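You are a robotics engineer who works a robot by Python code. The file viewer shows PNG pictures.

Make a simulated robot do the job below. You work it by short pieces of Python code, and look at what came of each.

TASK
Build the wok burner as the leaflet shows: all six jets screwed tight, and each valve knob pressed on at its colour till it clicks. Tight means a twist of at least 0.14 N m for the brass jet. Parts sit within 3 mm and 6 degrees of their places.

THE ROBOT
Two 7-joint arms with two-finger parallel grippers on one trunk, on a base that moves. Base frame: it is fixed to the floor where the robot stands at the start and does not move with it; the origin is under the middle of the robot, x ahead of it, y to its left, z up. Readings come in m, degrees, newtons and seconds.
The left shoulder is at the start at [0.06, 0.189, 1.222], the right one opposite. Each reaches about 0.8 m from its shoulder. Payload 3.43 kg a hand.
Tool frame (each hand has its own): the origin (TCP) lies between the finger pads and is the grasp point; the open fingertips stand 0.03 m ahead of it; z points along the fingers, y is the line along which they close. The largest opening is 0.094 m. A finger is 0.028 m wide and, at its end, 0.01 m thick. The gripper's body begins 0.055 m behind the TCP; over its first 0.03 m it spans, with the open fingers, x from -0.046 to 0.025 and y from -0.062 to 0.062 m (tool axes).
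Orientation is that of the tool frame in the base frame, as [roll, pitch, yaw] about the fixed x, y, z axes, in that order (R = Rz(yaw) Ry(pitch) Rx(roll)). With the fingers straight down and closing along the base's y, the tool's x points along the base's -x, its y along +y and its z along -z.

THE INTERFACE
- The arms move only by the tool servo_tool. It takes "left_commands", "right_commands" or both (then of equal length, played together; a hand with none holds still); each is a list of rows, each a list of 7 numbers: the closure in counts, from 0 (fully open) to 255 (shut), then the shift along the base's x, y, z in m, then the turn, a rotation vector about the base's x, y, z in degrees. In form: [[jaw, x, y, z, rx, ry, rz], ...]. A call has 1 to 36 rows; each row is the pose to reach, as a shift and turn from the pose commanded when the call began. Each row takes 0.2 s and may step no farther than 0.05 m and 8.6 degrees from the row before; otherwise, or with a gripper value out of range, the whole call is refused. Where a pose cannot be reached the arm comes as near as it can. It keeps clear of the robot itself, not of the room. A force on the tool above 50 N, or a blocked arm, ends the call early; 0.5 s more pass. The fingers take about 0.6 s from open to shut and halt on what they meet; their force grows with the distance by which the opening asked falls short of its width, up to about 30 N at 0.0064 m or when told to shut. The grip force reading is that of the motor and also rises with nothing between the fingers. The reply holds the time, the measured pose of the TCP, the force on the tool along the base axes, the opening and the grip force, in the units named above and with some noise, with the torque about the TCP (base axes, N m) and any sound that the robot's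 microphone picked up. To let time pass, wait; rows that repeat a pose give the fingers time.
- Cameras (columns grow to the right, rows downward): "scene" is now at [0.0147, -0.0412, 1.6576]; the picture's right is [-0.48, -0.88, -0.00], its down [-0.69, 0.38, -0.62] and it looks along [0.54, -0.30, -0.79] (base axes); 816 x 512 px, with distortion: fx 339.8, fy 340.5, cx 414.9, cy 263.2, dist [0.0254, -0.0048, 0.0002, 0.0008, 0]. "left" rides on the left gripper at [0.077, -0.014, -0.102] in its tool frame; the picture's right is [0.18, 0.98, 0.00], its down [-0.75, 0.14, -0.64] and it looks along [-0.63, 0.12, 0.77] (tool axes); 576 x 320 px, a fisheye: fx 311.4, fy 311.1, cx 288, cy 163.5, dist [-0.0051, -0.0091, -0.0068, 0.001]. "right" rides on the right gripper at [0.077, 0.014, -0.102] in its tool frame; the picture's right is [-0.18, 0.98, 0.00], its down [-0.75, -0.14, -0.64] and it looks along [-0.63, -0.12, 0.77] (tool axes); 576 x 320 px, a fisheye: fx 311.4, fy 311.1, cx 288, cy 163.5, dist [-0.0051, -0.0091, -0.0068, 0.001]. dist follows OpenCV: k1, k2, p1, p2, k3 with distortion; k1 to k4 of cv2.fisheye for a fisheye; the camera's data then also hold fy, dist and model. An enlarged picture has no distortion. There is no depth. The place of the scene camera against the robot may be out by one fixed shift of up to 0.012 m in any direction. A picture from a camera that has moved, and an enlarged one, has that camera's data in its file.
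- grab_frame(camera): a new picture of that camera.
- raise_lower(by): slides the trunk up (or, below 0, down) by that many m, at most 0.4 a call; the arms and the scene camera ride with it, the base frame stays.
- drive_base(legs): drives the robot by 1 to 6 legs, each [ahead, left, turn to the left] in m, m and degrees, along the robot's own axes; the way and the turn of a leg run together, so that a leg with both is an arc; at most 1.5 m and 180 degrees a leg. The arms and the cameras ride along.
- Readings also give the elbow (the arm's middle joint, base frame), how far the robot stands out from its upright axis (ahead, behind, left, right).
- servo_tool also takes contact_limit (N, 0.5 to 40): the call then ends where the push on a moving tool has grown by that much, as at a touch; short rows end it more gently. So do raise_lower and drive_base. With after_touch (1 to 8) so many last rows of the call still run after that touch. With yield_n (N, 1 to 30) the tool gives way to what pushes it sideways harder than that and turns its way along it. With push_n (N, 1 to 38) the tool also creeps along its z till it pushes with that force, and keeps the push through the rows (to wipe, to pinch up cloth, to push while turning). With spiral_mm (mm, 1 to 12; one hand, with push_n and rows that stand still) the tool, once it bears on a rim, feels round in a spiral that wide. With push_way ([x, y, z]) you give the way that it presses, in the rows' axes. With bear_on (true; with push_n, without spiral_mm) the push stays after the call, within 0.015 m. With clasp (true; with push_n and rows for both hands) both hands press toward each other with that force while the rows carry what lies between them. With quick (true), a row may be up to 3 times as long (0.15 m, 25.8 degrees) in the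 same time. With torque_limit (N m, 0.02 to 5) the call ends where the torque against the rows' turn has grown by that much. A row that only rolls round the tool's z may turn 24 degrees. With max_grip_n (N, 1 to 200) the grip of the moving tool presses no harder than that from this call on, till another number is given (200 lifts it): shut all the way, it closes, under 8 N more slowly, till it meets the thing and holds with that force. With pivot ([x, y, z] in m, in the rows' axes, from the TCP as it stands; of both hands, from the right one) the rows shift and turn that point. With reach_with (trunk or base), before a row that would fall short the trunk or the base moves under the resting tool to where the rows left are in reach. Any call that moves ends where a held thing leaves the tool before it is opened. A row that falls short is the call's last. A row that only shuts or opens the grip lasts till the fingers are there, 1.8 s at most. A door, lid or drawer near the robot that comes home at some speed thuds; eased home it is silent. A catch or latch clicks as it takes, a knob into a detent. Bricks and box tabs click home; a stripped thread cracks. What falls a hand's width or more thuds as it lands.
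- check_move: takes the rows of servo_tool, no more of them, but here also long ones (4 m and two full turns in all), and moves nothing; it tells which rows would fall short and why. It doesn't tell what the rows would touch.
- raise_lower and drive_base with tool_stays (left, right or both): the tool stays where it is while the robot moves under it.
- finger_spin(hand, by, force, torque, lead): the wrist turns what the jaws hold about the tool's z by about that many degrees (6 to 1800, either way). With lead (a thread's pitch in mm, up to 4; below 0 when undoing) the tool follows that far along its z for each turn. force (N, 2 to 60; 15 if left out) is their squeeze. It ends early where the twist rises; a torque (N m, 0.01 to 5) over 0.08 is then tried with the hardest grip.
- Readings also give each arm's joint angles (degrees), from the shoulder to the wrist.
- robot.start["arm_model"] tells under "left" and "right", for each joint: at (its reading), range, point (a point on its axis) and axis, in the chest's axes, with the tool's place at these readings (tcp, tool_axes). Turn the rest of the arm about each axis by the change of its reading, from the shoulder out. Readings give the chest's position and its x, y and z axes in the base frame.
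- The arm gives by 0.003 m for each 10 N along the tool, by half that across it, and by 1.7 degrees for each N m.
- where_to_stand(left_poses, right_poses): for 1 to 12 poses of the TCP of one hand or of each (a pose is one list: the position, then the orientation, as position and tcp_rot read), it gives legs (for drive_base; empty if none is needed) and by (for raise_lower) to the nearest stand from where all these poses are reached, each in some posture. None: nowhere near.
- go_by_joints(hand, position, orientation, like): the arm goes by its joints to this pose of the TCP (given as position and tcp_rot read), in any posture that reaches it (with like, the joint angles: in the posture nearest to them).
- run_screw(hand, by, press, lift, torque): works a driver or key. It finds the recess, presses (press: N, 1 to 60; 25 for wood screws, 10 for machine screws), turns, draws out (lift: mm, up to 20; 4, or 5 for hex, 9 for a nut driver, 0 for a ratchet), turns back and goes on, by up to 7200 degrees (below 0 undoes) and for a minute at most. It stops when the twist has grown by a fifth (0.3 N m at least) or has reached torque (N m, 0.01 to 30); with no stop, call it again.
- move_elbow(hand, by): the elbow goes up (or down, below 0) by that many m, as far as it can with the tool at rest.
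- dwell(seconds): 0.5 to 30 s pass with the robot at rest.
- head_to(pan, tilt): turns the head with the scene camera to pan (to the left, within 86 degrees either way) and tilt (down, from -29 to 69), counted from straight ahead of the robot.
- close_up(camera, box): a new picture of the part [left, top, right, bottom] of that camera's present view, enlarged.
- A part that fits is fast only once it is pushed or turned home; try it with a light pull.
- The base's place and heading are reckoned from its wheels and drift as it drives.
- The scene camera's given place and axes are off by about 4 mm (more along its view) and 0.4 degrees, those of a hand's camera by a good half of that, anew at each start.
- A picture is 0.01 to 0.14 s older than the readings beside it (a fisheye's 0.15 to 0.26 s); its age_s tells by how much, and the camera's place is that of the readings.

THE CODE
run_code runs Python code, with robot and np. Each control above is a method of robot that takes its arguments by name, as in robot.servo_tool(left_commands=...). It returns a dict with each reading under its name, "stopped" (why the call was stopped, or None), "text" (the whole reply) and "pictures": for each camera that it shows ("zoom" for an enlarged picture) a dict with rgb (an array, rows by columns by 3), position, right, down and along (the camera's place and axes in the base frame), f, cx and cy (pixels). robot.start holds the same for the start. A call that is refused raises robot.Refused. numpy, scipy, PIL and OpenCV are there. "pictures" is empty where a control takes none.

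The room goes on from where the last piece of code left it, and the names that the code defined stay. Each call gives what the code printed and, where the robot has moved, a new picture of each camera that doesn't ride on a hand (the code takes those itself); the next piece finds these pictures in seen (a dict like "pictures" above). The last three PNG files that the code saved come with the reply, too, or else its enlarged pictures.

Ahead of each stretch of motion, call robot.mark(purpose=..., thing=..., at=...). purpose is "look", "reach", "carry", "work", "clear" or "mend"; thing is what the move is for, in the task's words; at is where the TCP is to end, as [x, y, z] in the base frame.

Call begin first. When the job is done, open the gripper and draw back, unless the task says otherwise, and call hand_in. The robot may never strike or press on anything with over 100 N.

Request:
begin()

```text
The code runs in /workdir/runs/start0.
time_s: 0.0
left_position: [0.35, 0.0048, 1.1922]
left_tcp_rot: [180.0, 0.0, -180.0]
left_ft_force: [0.1, 0.5, 0.0]
left_wrist_torque: [-0.01, 0.02, 0.03]
left_grip_width: 0.0941
left_gripper_force: 0.1
left_joint angles: [-32.5, 13.0, -1.5, 113.5, 0.0, 55.0, 32.5]
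left_elbow: [0.146, 0.1369, 1.5261]
right_position: [0.3029, -0.2815, 1.1541]
right_tcp_rot: [-180.0, 0.1, -180.0]
right_ft_force: [-0.5, -0.5, -0.9]
right_wrist_torque: [0.0, -0.01, 0.0]
right_grip_width: 0.094
right_gripper_force: 0.0
right_joint angles: [20.9, -3.6, 12.0, 128.1, 0.0, 43.5, -20.9]
right_elbow: [0.1049, -0.2046, 1.5314]
trunk travel left (down, up): [-0.794, 0.196]
robot x, y, heading: [0.0029, 0.0009, 0.0]
stands out: [0.403, 0.23, 0.279, 0.344]
chest position: [0.0003, -0.0008, 1.2223]
chest axes: [[1.0, 0.0, -0.0008], [0.0, 1.0, 0.0007], [0.0008, -0.0007, 1.0]]
head pan, tilt: [-28.7, 51.7]
at 0 s; pictures: scene
```

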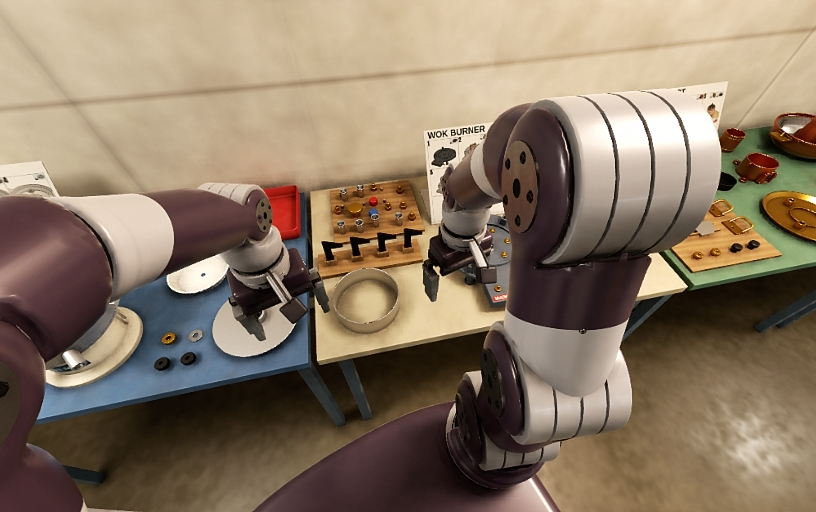

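```python
import json
print(robot.start.keys())
print(robot.start['text'])
print(robot.start['arm_model'])
from PIL import Image
def save(p,name):
    Image.fromarray(p['rgb']).save(name)
for c in ['left','right']:
    r=robot.grab_frame(camera=c)
    p=r['pictures'][c]
    print({k:v for k,v in p.items() if k!='rgb'})
    save(p,c+'.png')
r=robot.close_up(camera='scene',box=[300,150,540,320])
p=r['pictures']['zoom']; print(p['rgb'].shape,{k:v for k,v in p.items() if k!='rgb'})
save(p,'z.png')
```

```text
dict_keys(['stopped', 'text', 'time_s', 'left_position', 'left_tcp_rot', 'left_ft_force', 'left_wrist_torque', 'left_grip_width', 'left_gripper_force', 'left_joint angles', 'left_elbow', 'right_position', 'right_tcp_rot', 'right_ft_force', 'right_wrist_torque', 'right_grip_width', 'right_gripper_force', 'right_joint angles', 'right_elbow', 'trunk travel left (down, up)', 'robot x, y, heading', 'stands out', 'chest position', 'chest axes', 'head pan, tilt', 'pictures', 'arm_model'])
time_s: 0.0
left_position: [0.35, 0.0048, 1.1922]
left_tcp_rot: [180.0, 0.0, -180.0]
left_ft_force: [0.1, 0.5, 0.0]
left_wrist_torque: [-0.01, 0.02, 0.03]
left_grip_width: 0.0941
left_gripper_force: 0.1
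left_joint angles: [-32.5, 13.0, -1.5, 113.5, 0.0, 55.0, 32.5]
left_elbow: [0.146, 0.1369, 1.5261]
right_position: [0.3029, -0.2815, 1.1541]
right_tcp_rot: [-180.0, 0.1, -180.0]
right_ft_force: [-0.5, -0.5, -0.9]
right_wrist_torque: [0.0, -0.01, 0.0]
right_grip_width: 0.094
right_gripper_force: 0.0
right_joint angles: [20.9, -3.6, 12.0, 128.1, 0.0, 43.5, -20.9]
right_elbow: [0.1049, -0.2046, 1.5314]
trunk travel left (down, up): [-0.794, 0.196]
robot x, y, heading: [0.0029, 0.0009, 0.0]
stands out: [0.403, 0.23, 0.279, 0.344]
chest position: [0.0003, -0.0008, 1.2223]
chest axes: [[1.0, 0.0, -0.0008], [0.0, 1.0, 0.0007], [0.0008, -0.0007, 1.0]]
head pan, tilt: [-28.7, 51.7]
{'left': {'at': [-32.5, 13.03, -1.5, 113.46, 0.0, 55.01, 32.5], 'range': [[-129.0, 129.0], [-18.0, 155.0], [-26.0, 95.0], [2.0, 147.0], [-164.0, 164.0], [-115.0, 55.0], [-172.0, 172.0]], 'point': [[0.0592, 0.1896, -0.0997], [0.0591, 0.1896, 0.0003], [0.0892, 0.1705, 0.155], [0.1445, 0.1353, 0.3037], [0.2211, 0.0865, 0.2826], [0.3482, 0.0055, 0.1772], [0.3483, 0.0054, 0.1072]], 'axis': [[-0.0008, 0.0007, 1.0], [0.5373, 0.8434, -0.0002], [0.5373, 0.8434, -0.0002], [0.5373, 0.8434, -0.0002], [-0.6914, 0.4405, 0.5727], [0.5373, 0.8434, -0.0001], [-0.0008, 0.0006, 1.0]], 'slides': [False, False, False, False, False, False, False], 'tcp': [0.3484, 0.0053, -0.0278], 'tool_axes': [[-1.0, 0.0, -0.0008], [0.0, 1.0, -0.0006], [0.0008, -0.0006, -1.0]]}, 'right': {'at': [20.94, -3.62, 12.02, 128.06, 0.0, 43.54, -20.94], 'range': [[-129.0, 129.0], [-18.0, 155.0], [-26.0, 95.0], [2.0, 147.0], [-164.0, 164.0], [-115.0, 55.0], [-172.0, 172.0]], 'point': [[0.0592, -0.1881, -0.0994], [0.0591, -0.188, 0.0006], [0.0496, -0.1843, 0.159], [0.1032, -0.2048, 0.3111], [0.1824, -0.2351, 0.2723], [0.3008, -0.2805, 0.1391], [0.3008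, -0.2805, 0.0691]], 'axis': [[0.0008, -0.0007, -1.0], [0.3574, 0.934, -0.0004], [0.3574, 0.934, -0.0004], [0.3574, 0.934, -0.0004], [0.6439, -0.2467, -0.7243], [0.3574, 0.934, -0.0004], [0.0007, -0.0007, -1.0]], 'slides': [False, False, False, False, False, False, False], 'tcp': [0.3009, -0.2806, -0.0659], 'tool_axes': [[-1.0, -0.0001, -0.0007], [-0.0001, 1.0, -0.0007], [0.0007, -0.0007, -1.0]]}}
{'position': array([ 0.2737, -0.0112,  1.2949]), 'right': array([-1.835e-01,  9.830e-01, -4.000e-04]), 'down': array([0.7541, 0.141 , 0.6415]), 'along': array([ 0.6307,  0.1174, -0.7672]), 'f': 311.4, 'cx': 288.0, 'cy': 163.5, 'fy': 311.1, 'dist': array([-0.0051, -0.0091, -0.0068,  0.001 ]), 'model': 'fisheye', 'age_s': 0.18}
{'position': array([ 0.2256, -0.2668,  1.2559]), 'right': array([1.828e-01, 9.831e-01, 4.000e-04]), 'down': array([ 0.7542, -0.1405,  0.6414]), 'along': array([ 0.6306, -0.117 , -0.7672]), 'f': 311.4, 'cx': 288.0, 'cy': 163.5, 'fy': 311.1, 'dist': array([-0.0051, -0.0091, -0.0068,  0.001 ]), 'model': 'fisheye', 'age_s': 0.187}
(510, 816, 3) {'position': array([ 0.0147, -0.0412,  1.6576]), 'right': array([-4.796e-01, -8.775e-01, -2.000e-04]), 'down': array([-0.6887,  0.3766, -0.6195]), 'along': array([ 0.5437, -0.297 , -0.785 ]), 'f': 1023.6, 'cx': 392.9, 'cy': 339.2, 'age_s': 0.054}
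at 0 s; pictures: left.png, right.png, z.png
```

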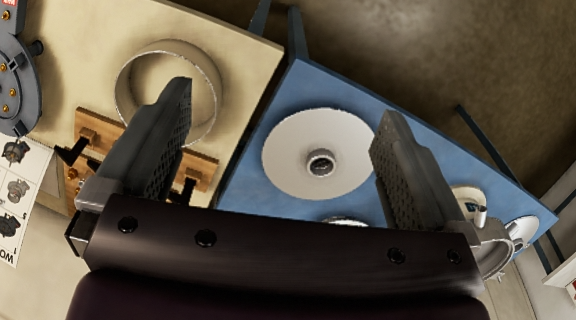

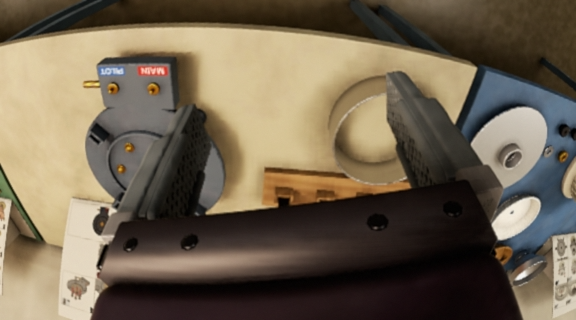

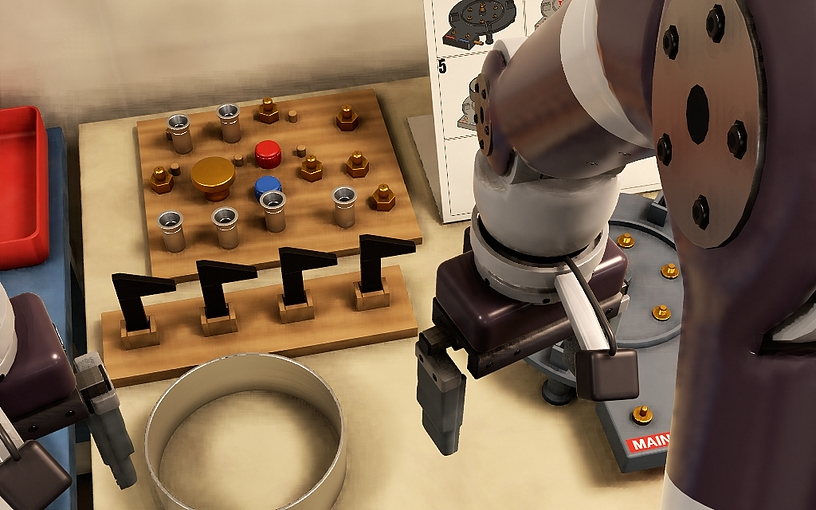

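```python
import cv2
from scipy.spatial.transform import Rotation as Rot
def ray(p,u,v):
    f=p['f']; fy=p.get('fy',f)
    d=p.get('dist',None)
    if d is None:
        x=(u-p['cx'])/f; y=(v-p['cy'])/fy
    else:
        K=np.array([[f,0,p['cx']],[0,fy,p['cy']],[0,0,1.]])
        pt=np.array([[[u,v]]],float)
        if p.get('model')=='fisheye':
            x,y=cv2.fisheye.undistortPoints(pt,K,np.array(d,float))[0,0]
        else:
            x,y=cv2.undistortPoints(pt,K,np.array(d,float))[0,0]
    r=x*np.array(p['right'])+y*np.array(p['down'])+np.array(p['along'])
    return np.array(p['position'],float), r/np.linalg.norm(r)
def proj(p,P):
    P=np.atleast_2d(np.array(P,float))-np.array(p['position'])
    X=np.stack([P@np.array(p['right']),P@np.array(p['down']),P@np.array(p['along'])],1)
    f=p['f']; fy=p.get('fy',f); d=p.get('dist',None)
    K=np.array([[f,0,p['cx']],[0,fy,p['cy']],[0,0,1.]])
    if d is None:
        return np.stack([X[:,0]/X[:,2]*f+p['cx'],X[:,1]/X[:,2]*fy+p['cy']],1)
    if p.get('model')=='fisheye':
        return cv2.fisheye.projectPoints(X.reshape(-1,1,3),np.zeros(3),np.zeros(3),K,np.array(d,float))[0].reshape(-1,2)
    return cv2.projectPoints(X,np.zeros(3),np.zeros(3),K,np.array(d,float))[0].reshape(-1,2)
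def onz(p,u,v,z):
    o,r=ray(p,u,v); return o+r*(z-o[2])/r[2]
def tri(obs):
    A=np.zeros((3,3));b=np.zeros(3);L=[]
    for p,u,v in obs:
        o,r=ray(p,u,v);M=np.eye(3)-np.outer(r,r);A+=M;b+=M@o;L.append((o,M))
    X=np.linalg.solve(A,b)
    return X,[float(np.linalg.norm(M@(X-o))) for o,M in L]
np.set_printoptions(precision=4,suppress=True,linewidth=150)
def zoom(cam,box,name=None):
    p=robot.close_up(camera=cam,box=box)['pictures']['zoom']
    if name: save(p,name)
    return p
S0=robot.grab_frame(camera='scene')['pictures']['scene']
L0=robot.grab_frame(camera='left')['pictures']['left']
R0=robot.grab_frame(camera='right')['pictures']['right']
Z0=zoom('scene',[310,170,446,255],'z0.png')
Z1=zoom('right',[50,40,250,220],'z1.png')
Z2=zoom('scene',[400,110,536,195],'z2.png')
print(tri([(S0,317,366),(L0,284,47),(R0,476,66)]))
```

```text
(array([0.4313, 0.015 , 0.8148]), [0.00551421675125166, 0.0033661536035353235, 0.003818387805900329])
at 0 s; pictures: z0.png, z1.png, z2.png
```

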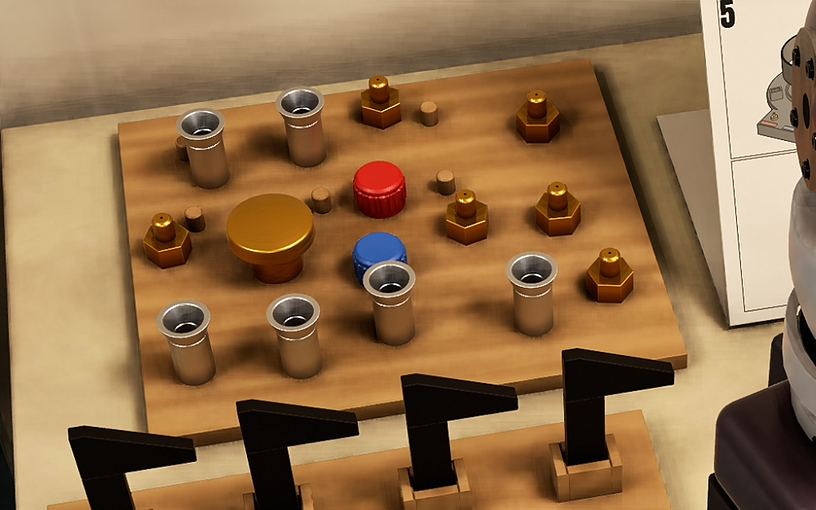

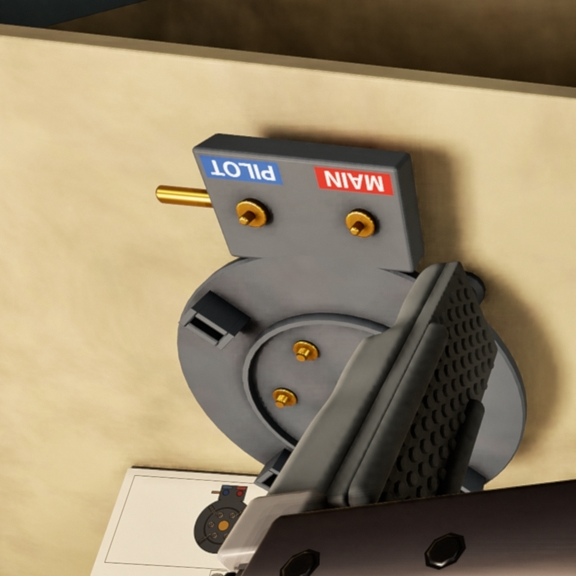

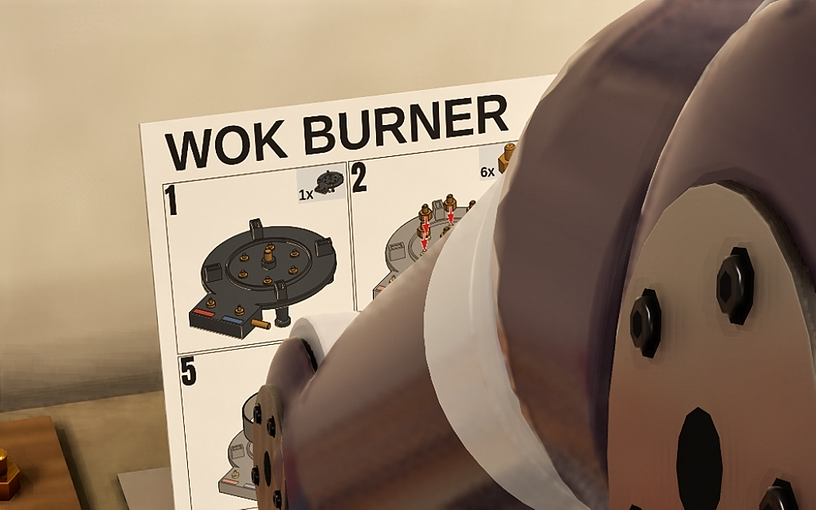

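```python
for nm,uv in dict(fl=(317,364),fr=(687,289),bl=(311,191),ring=(366,305),board_bl=(330,191),board_br=(409,180),board_fr=(424,229),board_fl=(334,243),main=(500,298),leafl=(432,226),blue_fr=(310,364),blue_fl=(35,418)).items():
    print(nm,[onz(S0,*uv,z)[:2] for z in (0.80,0.82)])
print(tri([(S0,300+643/3.4,150+414/3.4),(R0,153,89)]))
print(tri([(S0,300+661/3.4,150+312/3.4),(R0,129,148)]))
```

```text
fl [array([0.4387, 0.0173]), array([0.4288, 0.016 ])]
fr [array([ 0.1327, -1.0321]), array([ 0.1299, -1.009 ])]
bl [array([ 1.1106, -0.1841]), array([ 1.085 , -0.1808])]
ring [array([ 0.5408, -0.1653]), array([ 0.5286, -0.1624])]
board_bl [array([ 1.0758, -0.2482]), array([ 1.0511, -0.2434])]
board_br [array([ 0.989 , -0.5468]), array([ 0.9663, -0.535 ])]
board_fr [array([ 0.7266, -0.4663]), array([ 0.71  , -0.4564])]
board_fl [array([ 0.8154, -0.168 ]), array([ 0.7967, -0.165 ])]
main [array([ 0.3723, -0.5243]), array([ 0.3639, -0.513 ])]
leafl [array([ 0.7258, -0.4982]), array([ 0.7092, -0.4875])]
blue_fr [array([0.4474, 0.0332]), array([0.4373, 0.0315])]
blue_fl [array([0.6316, 0.6295]), array([0.6172, 0.6138])]
(array([ 0.2285, -0.2778,  1.2497]), [0.006377907129521373, 0.006377907129521494])
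(array([ 0.3887, -0.4697,  1.0292]), [0.022578252599071768, 0.022578252599071733])
at 0 s; pictures: none, as the robot has not moved
```

```python
jets_px=[(167,247),(380,108),(537,125),(466,224),(558,216),(610,282)]
th=np.radians(-16.3); eu=np.array([np.cos(th),np.sin(th),0]); ev=np.array([-np.sin(th),np.cos(th),0]); O=np.array([0.435,0.017,0])
for uv in jets_px:
    P=onz(Z0,*uv,0.835); print(P,(P-O)@eu,(P-O)@ev)
Pf=onz(Z0,380,108,0.835)
for h in ['left','right']:
    r=robot.where_to_stand(**{h+'_poses':[[*Pf,180,0,180-16.3]]})
    print(h,r['text'])
    r=robot.where_to_stand(**{h+'_poses':[[*Pf,180,0,180-16.3],[0.48,-0.58,0.9,180,0,180-16.3]]})
    print(h,r['text'])
```

```text
[ 0.9166 -0.2269  0.835 ] 0.5307174097737538 -0.09890110008066111
[ 0.9713 -0.3876  0.835 ] 0.6282551114742461 -0.23780632187166426
[ 0.9101 -0.4658  0.835 ] 0.5914769824942896 -0.330055822650153
[ 0.8506 -0.3885  0.835 ] 0.5127269148856787 -0.2725177942594191
[ 0.8308 -0.4392  0.835 ] 0.5079036514296643 -0.3268051477628445
[ 0.767  -0.4398  0.835 ] 0.4468820817758713 -0.3452391537401135
left legs: [[0.375, -0.45, 0.0], [0.0, 0.0, -15.0]]
by: -0.1
left legs: [[0.3, -0.3, 0.0], [0.0, 0.0, -60.0]]
by: -0.1
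right legs: [[0.3, -0.3, 0.0], [0.0, 0.0, 30.0]]
by: -0.1
right legs: [[0.3, -0.3, 0.0], [0.0, 0.0, 30.0]]
by: 0.0
at 0 s; pictures: scene
```

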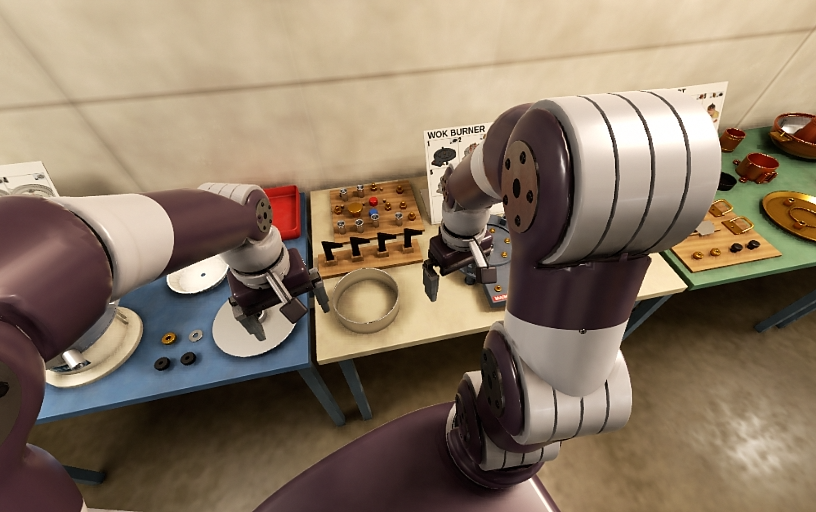

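```python
def T2B(u,v,z=0): return O+eu*u+ev*v+np.array([0,0,z])
def B2T(P): P=np.array(P,float); return np.array([(P-O)@eu,(P-O)@ev,P[2]])
for u in [0.3,0.45,0.55,0.63,0.7,0.8,0.9,1.1]:
  for h in ['left','right']:
    r=robot.where_to_stand(**{h+'_poses':[[*T2B(u,-0.25,0.84),180,0,180-16.3]]})
    legs=r.get('legs')
    print(u,h,r['text'].replace('\n',' | '), B2T([legs[0][0],legs[0][1],0])[:2] if legs else None)
```

```text
0.3 left legs: [[0.225, -0.3, 0.0]] | by: 0.0 [-0.1126 -0.3632]
0.3 right legs: [[0.15, 0.0, 0.0]] | by: -0.1 [-0.2688 -0.0963]
0.45 left legs: [[0.375, -0.3, 0.0]] | by: 0.0 [ 0.0314 -0.3211]
0.45 right legs: [[0.225, -0.15, 0.0], [0.0, 0.0, 15.0]] | by: -0.1 [-0.1547 -0.2192]
0.55 left legs: [[0.375, -0.375, 0.0], [0.0, 0.0, -15.0]] | by: 0.0 [ 0.0524 -0.3931]
0.55 right legs: [[0.375, -0.3, 0.0]] | by: -0.1 [ 0.0314 -0.3211]
0.63 left legs: [[0.375, -0.45, 0.0], [0.0, 0.0, -15.0]] | by: -0.1 [ 0.0735 -0.4651]
0.63 right legs: [[0.3, -0.3, 0.0], [0.0, 0.0, 30.0]] | by: -0.1 [-0.0406 -0.3421]
0.7 left legs: None | by: None None
0.7 right legs: None | by: None None
0.8 left legs: None | by: None None
0.8 right legs: None | by: None None
0.9 left legs: None | by: None None
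0.9 right legs: None | by: None None
1.1 left legs: [[1.2, -1.2, 0.0], [0.0, 0.0, -15.0]] | by: -0.2 [ 1.0758 -0.9534]
1.1 right legs: None | by: None None
at 0 s; pictures: scene
```

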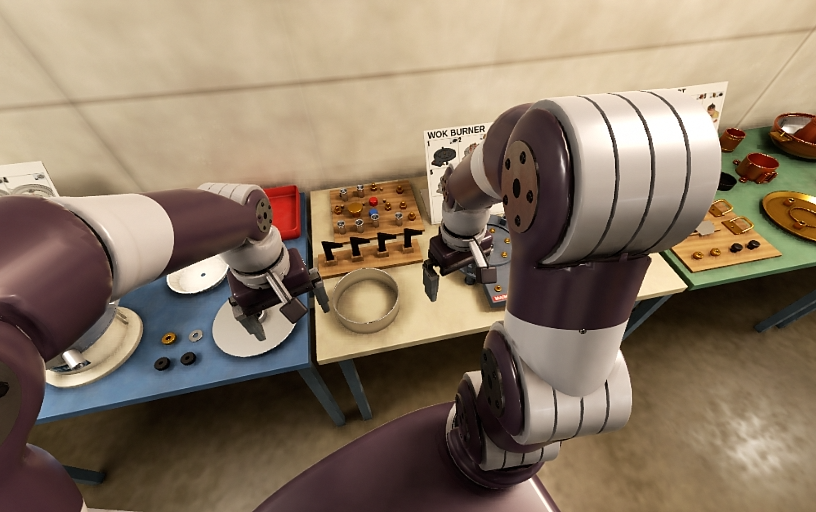

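```python
import time
print('leg foot',B2T(onz(S0,365,417,0)),'blue leg',B2T(onz(S0,340,424,0)))
st=set()
t0=time.time()
for u in [0.5,0.58,0.62,0.65,0.68]:
  for v in [-0.05,-0.15,-0.25,-0.35,-0.5]:
    for extra in [0,1]:
      poses=[[*T2B(u,v,0.84),180,0,180-16.3]]+([[*T2B(0.08,-0.6,0.9),180,0,180-60]] if extra else [])
      r=robot.where_to_stand(left_poses=poses)
      legs=r.get('legs')
      if legs:
        hd=legs[1][2] if len(legs)>1 else legs[0][2]
        st.add((legs[0][0],legs[0][1],hd))
        print(u,v,extra,legs,r['by'])
for s in sorted(st): 
    c=B2T([s[0],s[1],0]); a=np.radians(s[2])-th
    print(s,c[:2],round(np.degrees(a)), c[:2]+0.06*np.array([np.cos(a),np.sin(a)])+0.189*np.array([-np.sin(a),np.cos(a)]))
print(time.time()-t0)
```

```text
leg foot [ 0.0683 -0.0399  0.    ] blue leg [0.0635 0.0737 0.    ]
0.5 -0.05 0 [[0.375, -0.3, 0.0]] -0.1
0.5 -0.05 1 [[0.3, -0.225, 0.0], [0.0, 0.0, -60.0]] 0.0
0.5 -0.15 0 [[0.375, -0.3, 0.0]] -0.1
0.5 -0.15 1 [[0.225, -0.225, 0.0], [0.0, 0.0, -60.0]] -0.1
0.5 -0.25 0 [[0.375, -0.3, 0.0], [0.0, 0.0, -15.0]] 0.0
0.5 -0.25 1 [[0.225, -0.225, 0.0], [0.0, 0.0, -60.0]] -0.1
0.5 -0.35 0 [[0.375, -0.3, 0.0], [0.0, 0.0, -15.0]] -0.1
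0.5 -0.35 1 [[0.3, -0.225, 0.0], [0.0, 0.0, -60.0]] 0.0
0.5 -0.5 0 [[0.375, -0.45, 0.0], [0.0, 0.0, -15.0]] 0.0
0.5 -0.5 1 [[0.3, -0.3, 0.0], [0.0, 0.0, -60.0]] 0.0
0.58 -0.05 0 [[0.375, -0.3, 0.0], [0.0, 0.0, -30.0]] -0.1
0.58 -0.05 1 [[0.3, -0.225, 0.0], [0.0, 0.0, -60.0]] -0.1
0.58 -0.15 0 [[0.375, -0.3, 0.0], [0.0, 0.0, -30.0]] 0.0
0.58 -0.15 1 [[0.3, -0.225, 0.0], [0.0, 0.0, -60.0]] -0.1
0.58 -0.25 0 [[0.375, -0.375, 0.0], [0.0, 0.0, -15.0]] -0.1
0.58 -0.25 1 [[0.3, -0.225, 0.0], [0.0, 0.0, -60.0]] -0.1
0.58 -0.35 0 [[0.375, -0.45, 0.0], [0.0, 0.0, -15.0]] -0.1
0.58 -0.35 1 [[0.3, -0.3, 0.0], [0.0, 0.0, -60.0]] -0.1
0.58 -0.5 0 [[0.3, -0.525, 0.0], [0.0, 0.0, -30.0]] -0.1
0.58 -0.5 1 [[0.3, -0.3, 0.0], [0.0, 0.0, -60.0]] -0.1
0.62 -0.05 0 [[0.375, -0.3, 0.0], [0.0, 0.0, -30.0]] -0.1
0.62 -0.05 1 [[0.3, -0.225, 0.0], [0.0, 0.0, -60.0]] -0.1
0.62 -0.15 0 [[0.375, -0.3, 0.0], [0.0, 0.0, -30.0]] -0.1
0.62 -0.15 1 [[0.3, -0.3, 0.0], [0.0, 0.0, -60.0]] -0.1
0.62 -0.25 0 [[0.375, -0.45, 0.0], [0.0, 0.0, -15.0]] -0.1
0.62 -0.25 1 [[0.3, -0.3, 0.0], [0.0, 0.0, -60.0]] -0.1
0.62 -0.35 0 [[0.375, -0.45, 0.0], [0.0, 0.0, -15.0]] -0.1
0.62 -0.35 1 [[0.3, -0.3, 0.0], [0.0, 0.0, -60.0]] -0.1
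0.62 -0.5 0 [[0.3, -0.6, 0.0], [0.0, 0.0, -30.0]] -0.1
0.62 -0.5 1 [[0.3, -0.3, 0.0], [0.0, 0.0, -60.0]] -0.1
0.65 -0.05 0 [[0.375, -0.3, 0.0], [0.0, 0.0, -30.0]] -0.1
0.65 -0.05 1 [[0.3, -0.225, 0.0], [0.0, 0.0, -60.0]] -0.1
0.65 -0.15 0 [[0.375, -0.3, 0.0], [0.0, 0.0, -30.0]] -0.1
0.65 -0.15 1 [[0.3, -0.3, 0.0], [0.0, 0.0, -60.0]] -0.1
0.65 -0.25 0 [[0.375, -0.45, 0.0], [0.0, 0.0, -15.0]] -0.1
0.65 -0.25 1 [[0.3, -0.3, 0.0], [0.0, 0.0, -60.0]] -0.1
0.65 -0.35 0 [[0.375, -0.45, 0.0], [0.0, 0.0, -15.0]] -0.1
0.65 -0.35 1 [[0.3, -0.3, 0.0], [0.0, 0.0, -60.0]] -0.1
0.65 -0.5 0 [[0.3, -0.6, 0.0], [0.0, 0.0, -30.0]] -0.1
0.68 -0.05 0 [[0.375, -0.3, 0.0], [0.0, 0.0, -30.0]] -0.1
0.68 -0.15 0 [[0.375, -0.3, 0.0], [0.0, 0.0, -30.0]] -0.1
0.68 -0.15 1 [[0.3, -0.3, 0.0], [0.0, 0.0, -60.0]] -0.1
0.68 -0.25 0 [[0.375, -0.45, 0.0], [0.0, 0.0, -15.0]] -0.1
0.68 -0.25 1 [[0.3, -0.3, 0.0], [0.0, 0.0, -60.0]] -0.1
0.68 -0.35 0 [[0.375, -0.45, 0.0], [0.0, 0.0, -15.0]] -0.1
0.68 -0.35 1 [[0.3, -0.3, 0.0], [0.0, 0.0, -60.0]] -0.1
0.68 -0.5 0 [[0.3, -0.6, 0.0], [0.0, 0.0, -30.0]] -0.1
(0.225, -0.225, -60.0) [-0.1336 -0.2912] -44 [ 0.0403 -0.196 ]
(0.3, -0.6, -30.0) [ 0.0436 -0.6301] -14 [ 0.1467 -0.4607]
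(0.3, -0.525, -30.0) [ 0.0225 -0.5581] -14 [ 0.1256 -0.3887]
(0.3, -0.3, -60.0) [-0.0406 -0.3421] -44 [ 0.1334 -0.247 ]
(0.3, -0.225, -60.0) [-0.0617 -0.2702] -44 [ 0.1123 -0.175 ]
(0.375, -0.45, -15.0) [ 0.0735 -0.4651] 1 [ 0.1292 -0.2748]
(0.375, -0.375, -15.0) [ 0.0524 -0.3931] 1 [ 0.1081 -0.2028]
(0.375, -0.3, -30.0) [ 0.0314 -0.3211] -14 [ 0.1344 -0.1517]
(0.375, -0.3, -15.0) [ 0.0314 -0.3211] 1 [ 0.0871 -0.1308]
(0.375, -0.3, 0.0) [ 0.0314 -0.3211] 16 [ 0.0359 -0.1229]
26.25140690803528
at 0 s; pictures: scene
```

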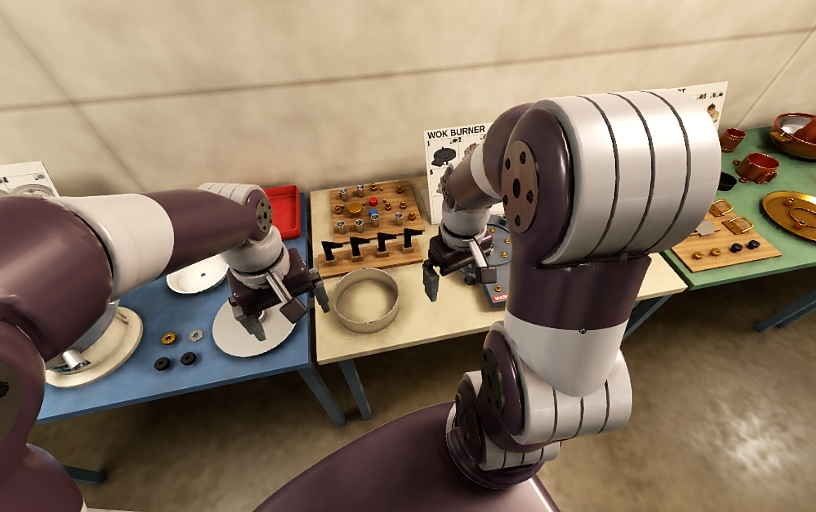

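```python
Z3=zoom('scene',[305,210,441,295],'z3.png')
Z4=zoom('scene',[300,255,436,340],'z4.png')
Z5=zoom('scene',[450,205,586,310],'z5.png')
```

```text
at 0 s; pictures: z3.png, z4.png, z5.png
```

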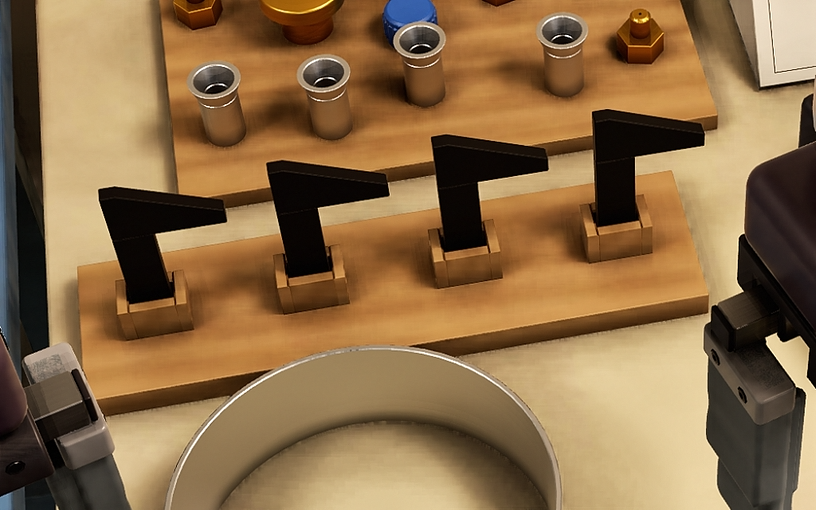

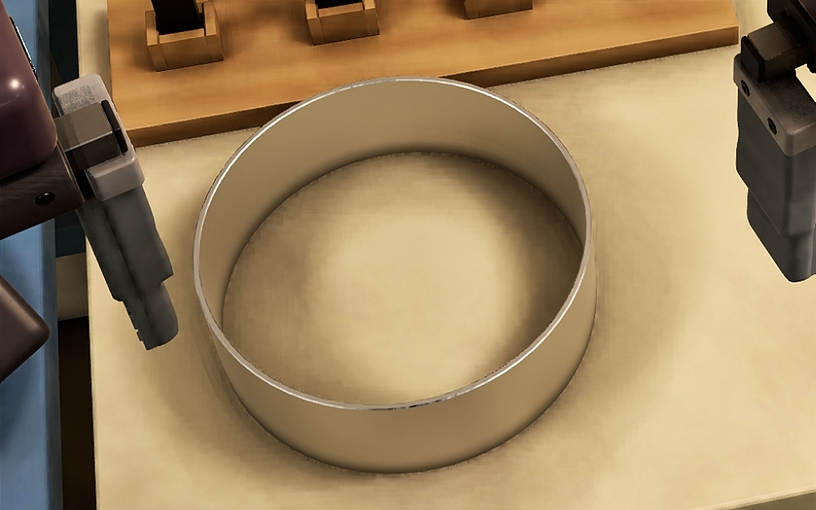

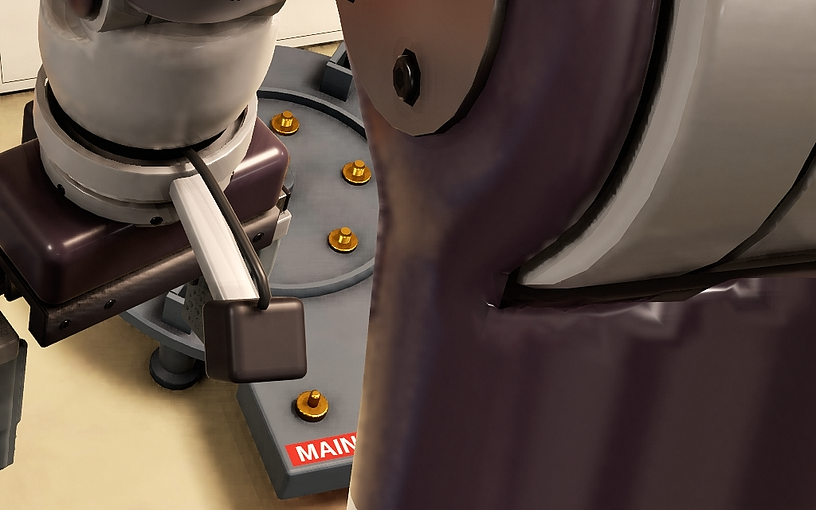

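```python
def brief(r,keys=None):
    t=r['text']
    print('\n'.join(l for l in t.split('\n') if not l.startswith(('right_','chest axes','trunk travel','head pan')) ))
d=np.array([0.137,-0.211]); a=np.radians(30)
w=np.array([[np.cos(a),-np.sin(a)],[np.sin(a),np.cos(a)]])@d/(np.sin(a)/a)
print(w)
robot.mark(purpose='reach',thing='the jets (stand at the table)',at=[0.46,-0.59,1.19])
r=robot.drive_base(legs=[[float(w[0]),float(w[1]),-60.0]])
print(r['text'])
```

```text
[ 0.2347 -0.1196]
time_s: 3.2
left_position: [0.3189, -0.5164, 1.1928]
left_tcp_rot: [179.9, -0.2, 119.8]
left_ft_force: [0.3, 0.5, 0.2]
left_wrist_torque: [-0.01, -0.03, 0.04]
left_grip_width: 0.0941
left_gripper_force: 0.0
left_joint angles: [-32.5, 13.1, -1.5, 113.4, 0.0, 55.1, 32.5]
left_elbow: [0.3321, -0.278, 1.5241]
right_position: [0.0456, -0.6172, 1.1538]
right_tcp_rot: [-180.0, 0.0, 119.9]
right_ft_force: [-0.1, 0.4, -0.5]
right_wrist_torque: [-0.03, 0.01, -0.04]
right_grip_width: 0.094
right_gripper_force: 0.0
right_joint angles: [21.0, -3.6, 12.0, 128.0, 0.0, 43.7, -21.1]
right_elbow: [0.015, -0.4086, 1.5356]
trunk travel left (down, up): [-0.794, 0.196]
robot x, y, heading: [0.1387, -0.2157, -60.3]
stands out: [0.402, 0.244, 0.279, 0.344]
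chest position: [0.1418, -0.2161, 1.2203]
chest axes: [[0.4971, -0.8677, 0.0], [0.8677, 0.4971, 0.0002], [-0.0001, -0.0001, 1.0]]
head pan, tilt: [-28.7, 51.7]
at 3 s; pictures: scene
```

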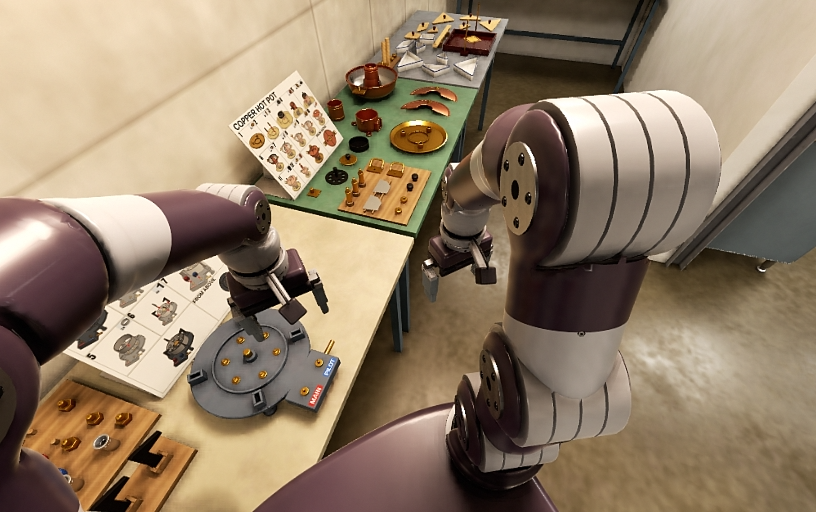

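```python
S1=robot.grab_frame(camera='scene')['pictures']['scene']
Z6=zoom('scene',[175,305,355,425],'z6.png')
Z7=zoom('scene',[70,255,240,400],'z7.png')
L1=robot.grab_frame(camera='left')['pictures']['left']; save(L1,'l1.png')
Z8=zoom('scene',[20,375,200,511])
```

```text
at 3 s; pictures: z6.png, z7.png, l1.png
```

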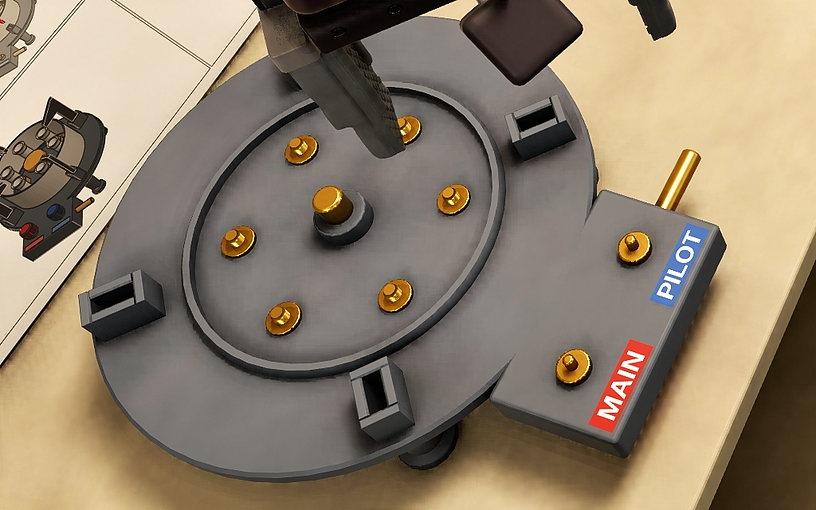

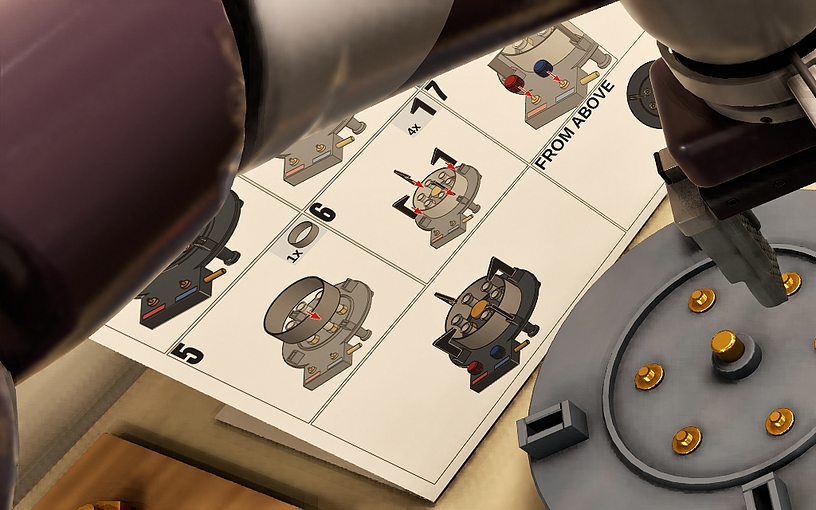

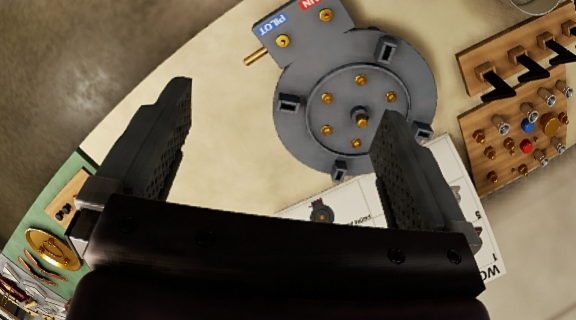

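```python
ZL1=zoom('left',[235,0,445,190],'zl1.png')
print(ZL1['rgb'].shape)
for nm,a,b in [('main',(574,367),(325,15)),('pilot',(633,249),(283,41)),('s_front',(394,296),(361,80)),('s_fr',(453,199),(327,98)),('s_fl',(283,319),(391,97)),('s_b',(301,150),(356,143))]:
    X,e=tri([(Z6,*a),(L1,*b)]); print(nm,X,B2T(X),e)
for uv in [(414,237),(325,452),(360,365)]:
    print(B2T(onz(S1,*uv,0.81)))
print(B2T(onz(S1,398,350,0)))
```

```text
(576, 576, 3)
main [ 0.3676 -0.4966  0.8693] [ 0.0795 -0.5119  0.8693] [0.0008419954757448121, 0.0008419954757449998]
pilot [ 0.3505 -0.5644  0.8642] [ 0.0821 -0.5818  0.8642] [0.0008684306539497156, 0.0008684306539497551]
s_front [ 0.4759 -0.5327  0.8693] [ 0.1935 -0.5161  0.8693] [3.1872511004117895e-05, 3.187251100398277e-05]
s_fr [ 0.4599 -0.5904  0.8671] [ 0.1944 -0.576   0.8671] [0.00011118995300352757, 0.00011118995300346259]
s_fl [ 0.5322 -0.5185  0.8708] [ 0.2436 -0.4867  0.8708] [0.0004719732916851075, 0.0004719732916849653]
s_b [ 0.5541 -0.6163  0.8738] [ 0.292  -0.5744  0.8738] [0.00046931188472879026, 0.00046931188472865116]
[ 0.0029 -1.0908  0.81  ]
[-0.0034 -0.4211  0.81  ]
[ 0.001  -0.6246  0.81  ]
[ 0.0705 -1.0243  0.    ]
at 3 s; pictures: zl1.png
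```

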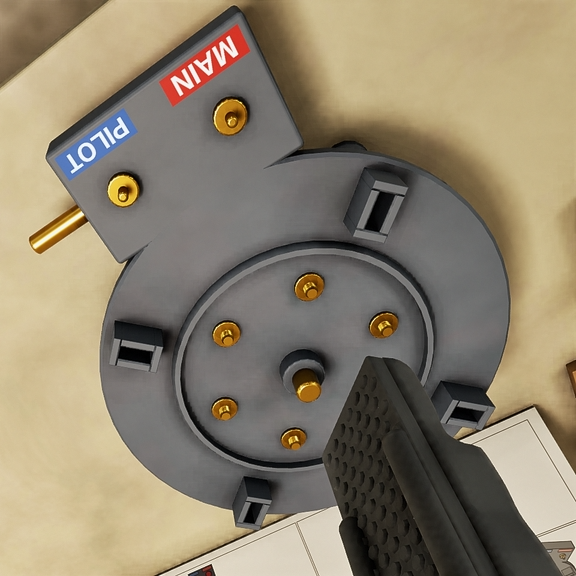

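```python
robot.mark(purpose='reach',thing='the jets (stand at the table)',at=[0.463,-0.589,1.19])
r=robot.drive_base(legs=[[0.134,0.0895,0.0]])
print(r['text'])
robot.mark(purpose='look',thing='the leaflet and the burner',at=list(r['left_position']))
r=robot.head_to(pan=18,tilt=60)
print(r['text'])
```

```text
time_s: 5.3
left_position: [0.4637, -0.5896, 1.1927]
left_tcp_rot: [179.9, -0.2, 119.9]
left_ft_force: [-0.2, -0.6, 0.9]
left_wrist_torque: [-0.03, 0.03, 0.04]
left_grip_width: 0.0941
left_gripper_force: 0.2
left_joint angles: [-32.5, 13.1, -1.5, 113.4, 0.0, 55.1, 32.5]
left_elbow: [0.4764, -0.3469, 1.525]
right_position: [0.1915, -0.6912, 1.1539]
right_tcp_rot: [-179.9, -0.1, 120.0]
right_ft_force: [0.2, -0.6, -0.1]
right_wrist_torque: [-0.03, 0.03, 0.0]
right_grip_width: 0.094
right_gripper_force: 0.0
right_joint angles: [21.0, -3.6, 12.0, 128.0, 0.0, 43.7, -21.0]
right_elbow: [0.1592, -0.4796, 1.5298]
trunk travel left (down, up): [-0.794, 0.196]
robot x, y, heading: [0.2871, -0.29, -60.1]
stands out: [0.403, 0.256, 0.279, 0.344]
chest position: [0.2845, -0.2889, 1.2209]
chest axes: [[0.4988, -0.8667, -0.0004], [0.8667, 0.4988, 0.0007], [-0.0004, -0.0007, 1.0]]
head pan, tilt: [-28.7, 51.7]
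time_s: 6.8
left_position: [0.4637, -0.5898, 1.1926]
left_tcp_rot: [179.9, -0.2, 119.9]
left_ft_force: [0.5, -0.8, 0.5]
left_wrist_torque: [0.01, -0.01, 0.02]
left_grip_width: 0.0941
left_gripper_force: 0.1
left_joint angles: [-32.5, 13.1, -1.5, 113.4, 0.0, 55.1, 32.5]
left_elbow: [0.4764, -0.3469, 1.525]
right_position: [0.1915, -0.6913, 1.1538]
right_tcp_rot: [-179.9, -0.1, 120.0]
right_ft_force: [0.0, 0.2, 0.9]
right_wrist_torque: [0.0, 0.01, -0.01]
right_grip_width: 0.094
right_gripper_force: 0.1
right_joint angles: [21.0, -3.6, 12.0, 128.0, 0.0, 43.6, -21.0]
right_elbow: [0.1592, -0.4796, 1.5298]
trunk travel left (down, up): [-0.794, 0.196]
robot x, y, heading: [0.287, -0.2899, -60.1]
stands out: [0.403, 0.256, 0.279, 0.344]
chest position: [0.2846, -0.2891, 1.2209]
chest axes: [[0.4988, -0.8667, -0.0008], [0.8667, 0.4988, 0.0007], [-0.0002, -0.001, 1.0]]
head pan, tilt: [18.0, 60.0]
at 7 s; pictures: scene
```

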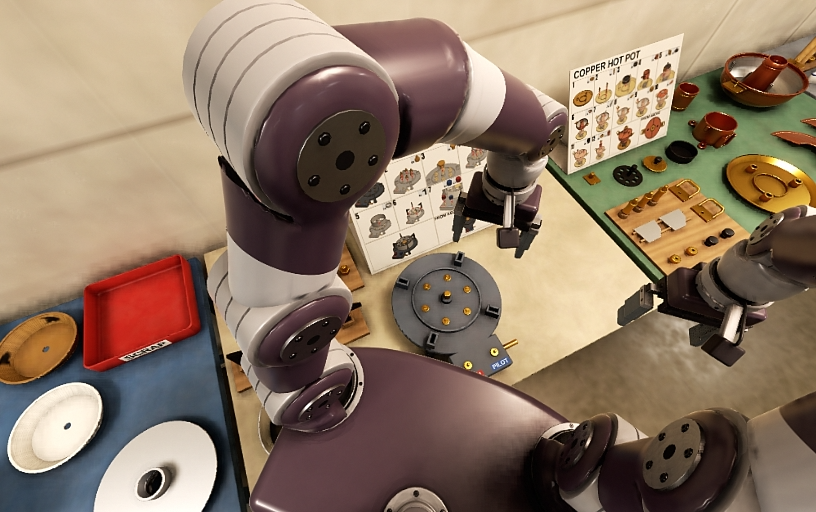

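```python
S2=robot.grab_frame(camera='scene')['pictures']['scene']
Z9=zoom('scene',[345,135,505,275],'z9.png')
Z10=zoom('scene',[380,135,496,205],'z10.png')
Z11=zoom('scene',[380,245,525,380],'z11.png')
L2=robot.grab_frame(camera='left')['pictures']['left']
```

```text
at 7 s; pictures: z9.png, z10.png, z11.png
```

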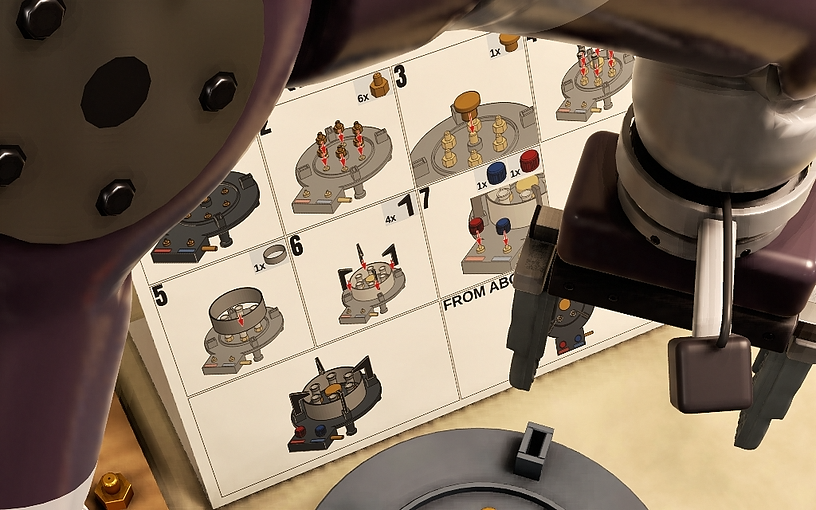

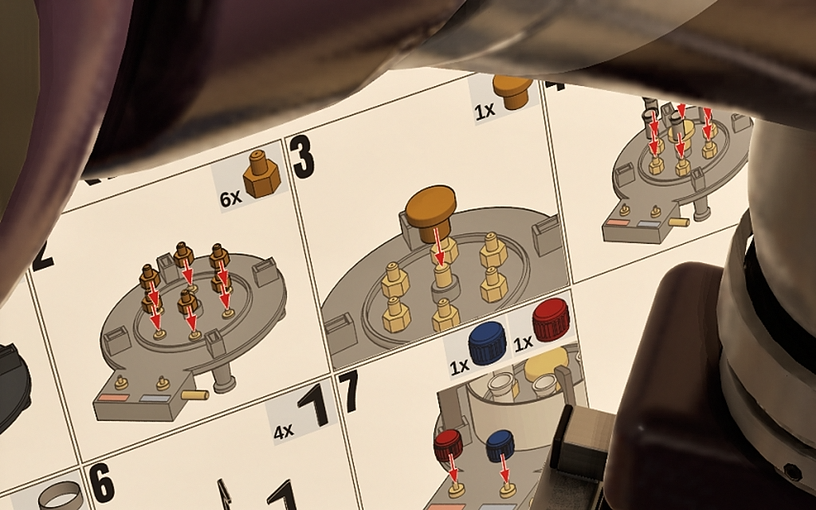

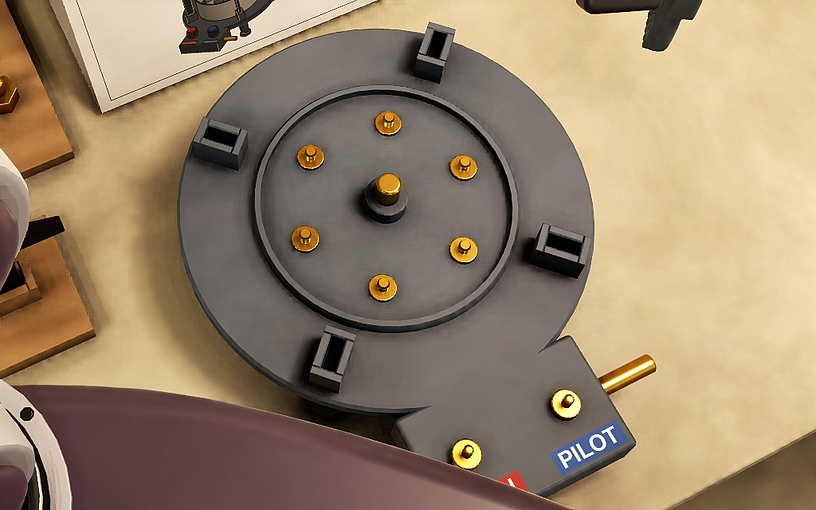

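```python
X,e=tri([(Z0,727,326),(Z7,435,502),(Z9,211,507)]); print('leaf bl',X,B2T(X),e); LBL=X
X,e=tri([(Z2,139,123),(L1,506,274)]); print('leaf tl',X,B2T(X),e); LTL=X
print('back',B2T(onz(Z0,657,116,LBL[2])),B2T(onz(Z7,214,417,LBL[2])))
ZL2=zoom('left',[376,0,576,200],'zl2.png')
save(Z8,'z8.png')
save(L2,'l2.png')
```

```text
leaf bl [ 0.7234 -0.4946  0.8098] [ 0.4204 -0.4101  0.8098] [0.0016679740154460646, 0.0015018482184485148, 0.0007865110588448614]
leaf tl [ 0.8617 -0.5338  1.082 ] [ 0.5641 -0.4089  1.082 ] [0.0016751404131470867, 0.001675140413147421]
back [ 0.6137 -0.4113  0.8098] [ 0.6122 -0.4113  0.8098]
at 7 s; pictures: zl2.png, z8.png, l2.png
```

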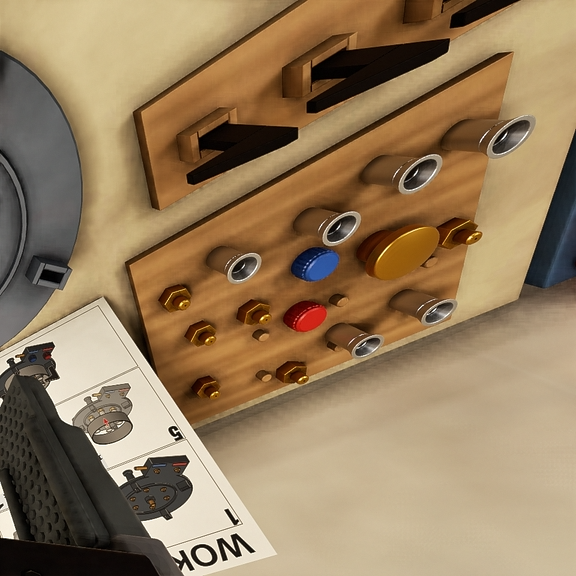

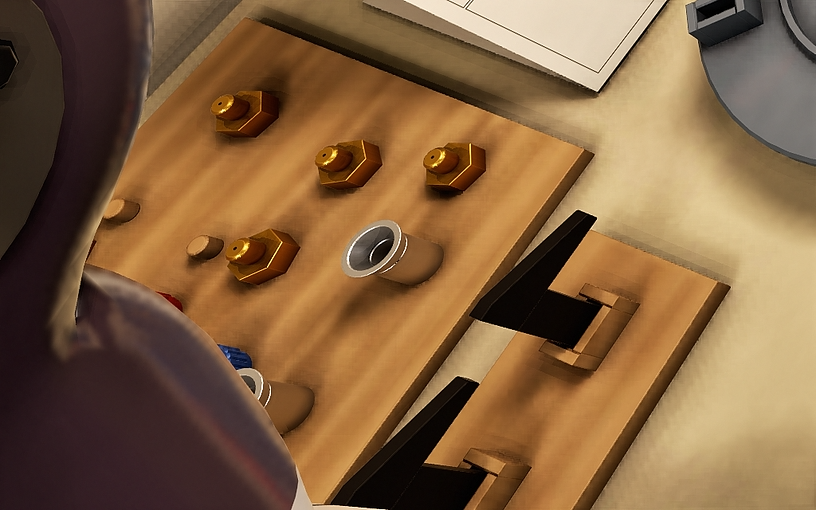

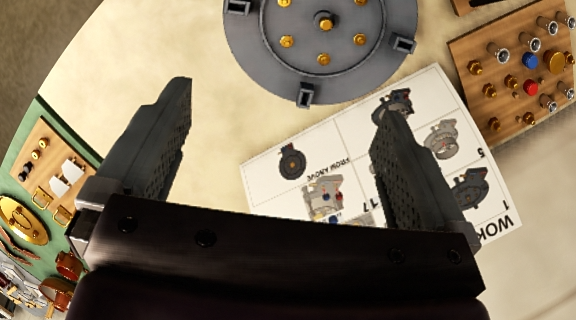

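```python
ZL3=zoom('left',[436,0,576,150],'zl3.png')
ZL4=zoom('left',[225,0,425,120],'zl4.png')
print(ZL3['f'],ZL3['cx'],ZL3['cy'],ZL3['along'],L2['along'])
```

```text
491.2 -253.6 535.0 [ 0.4154 -0.4866 -0.7685] [ 0.4154 -0.4866 -0.7685]
at 7 s; pictures: zl3.png, zl4.png
```

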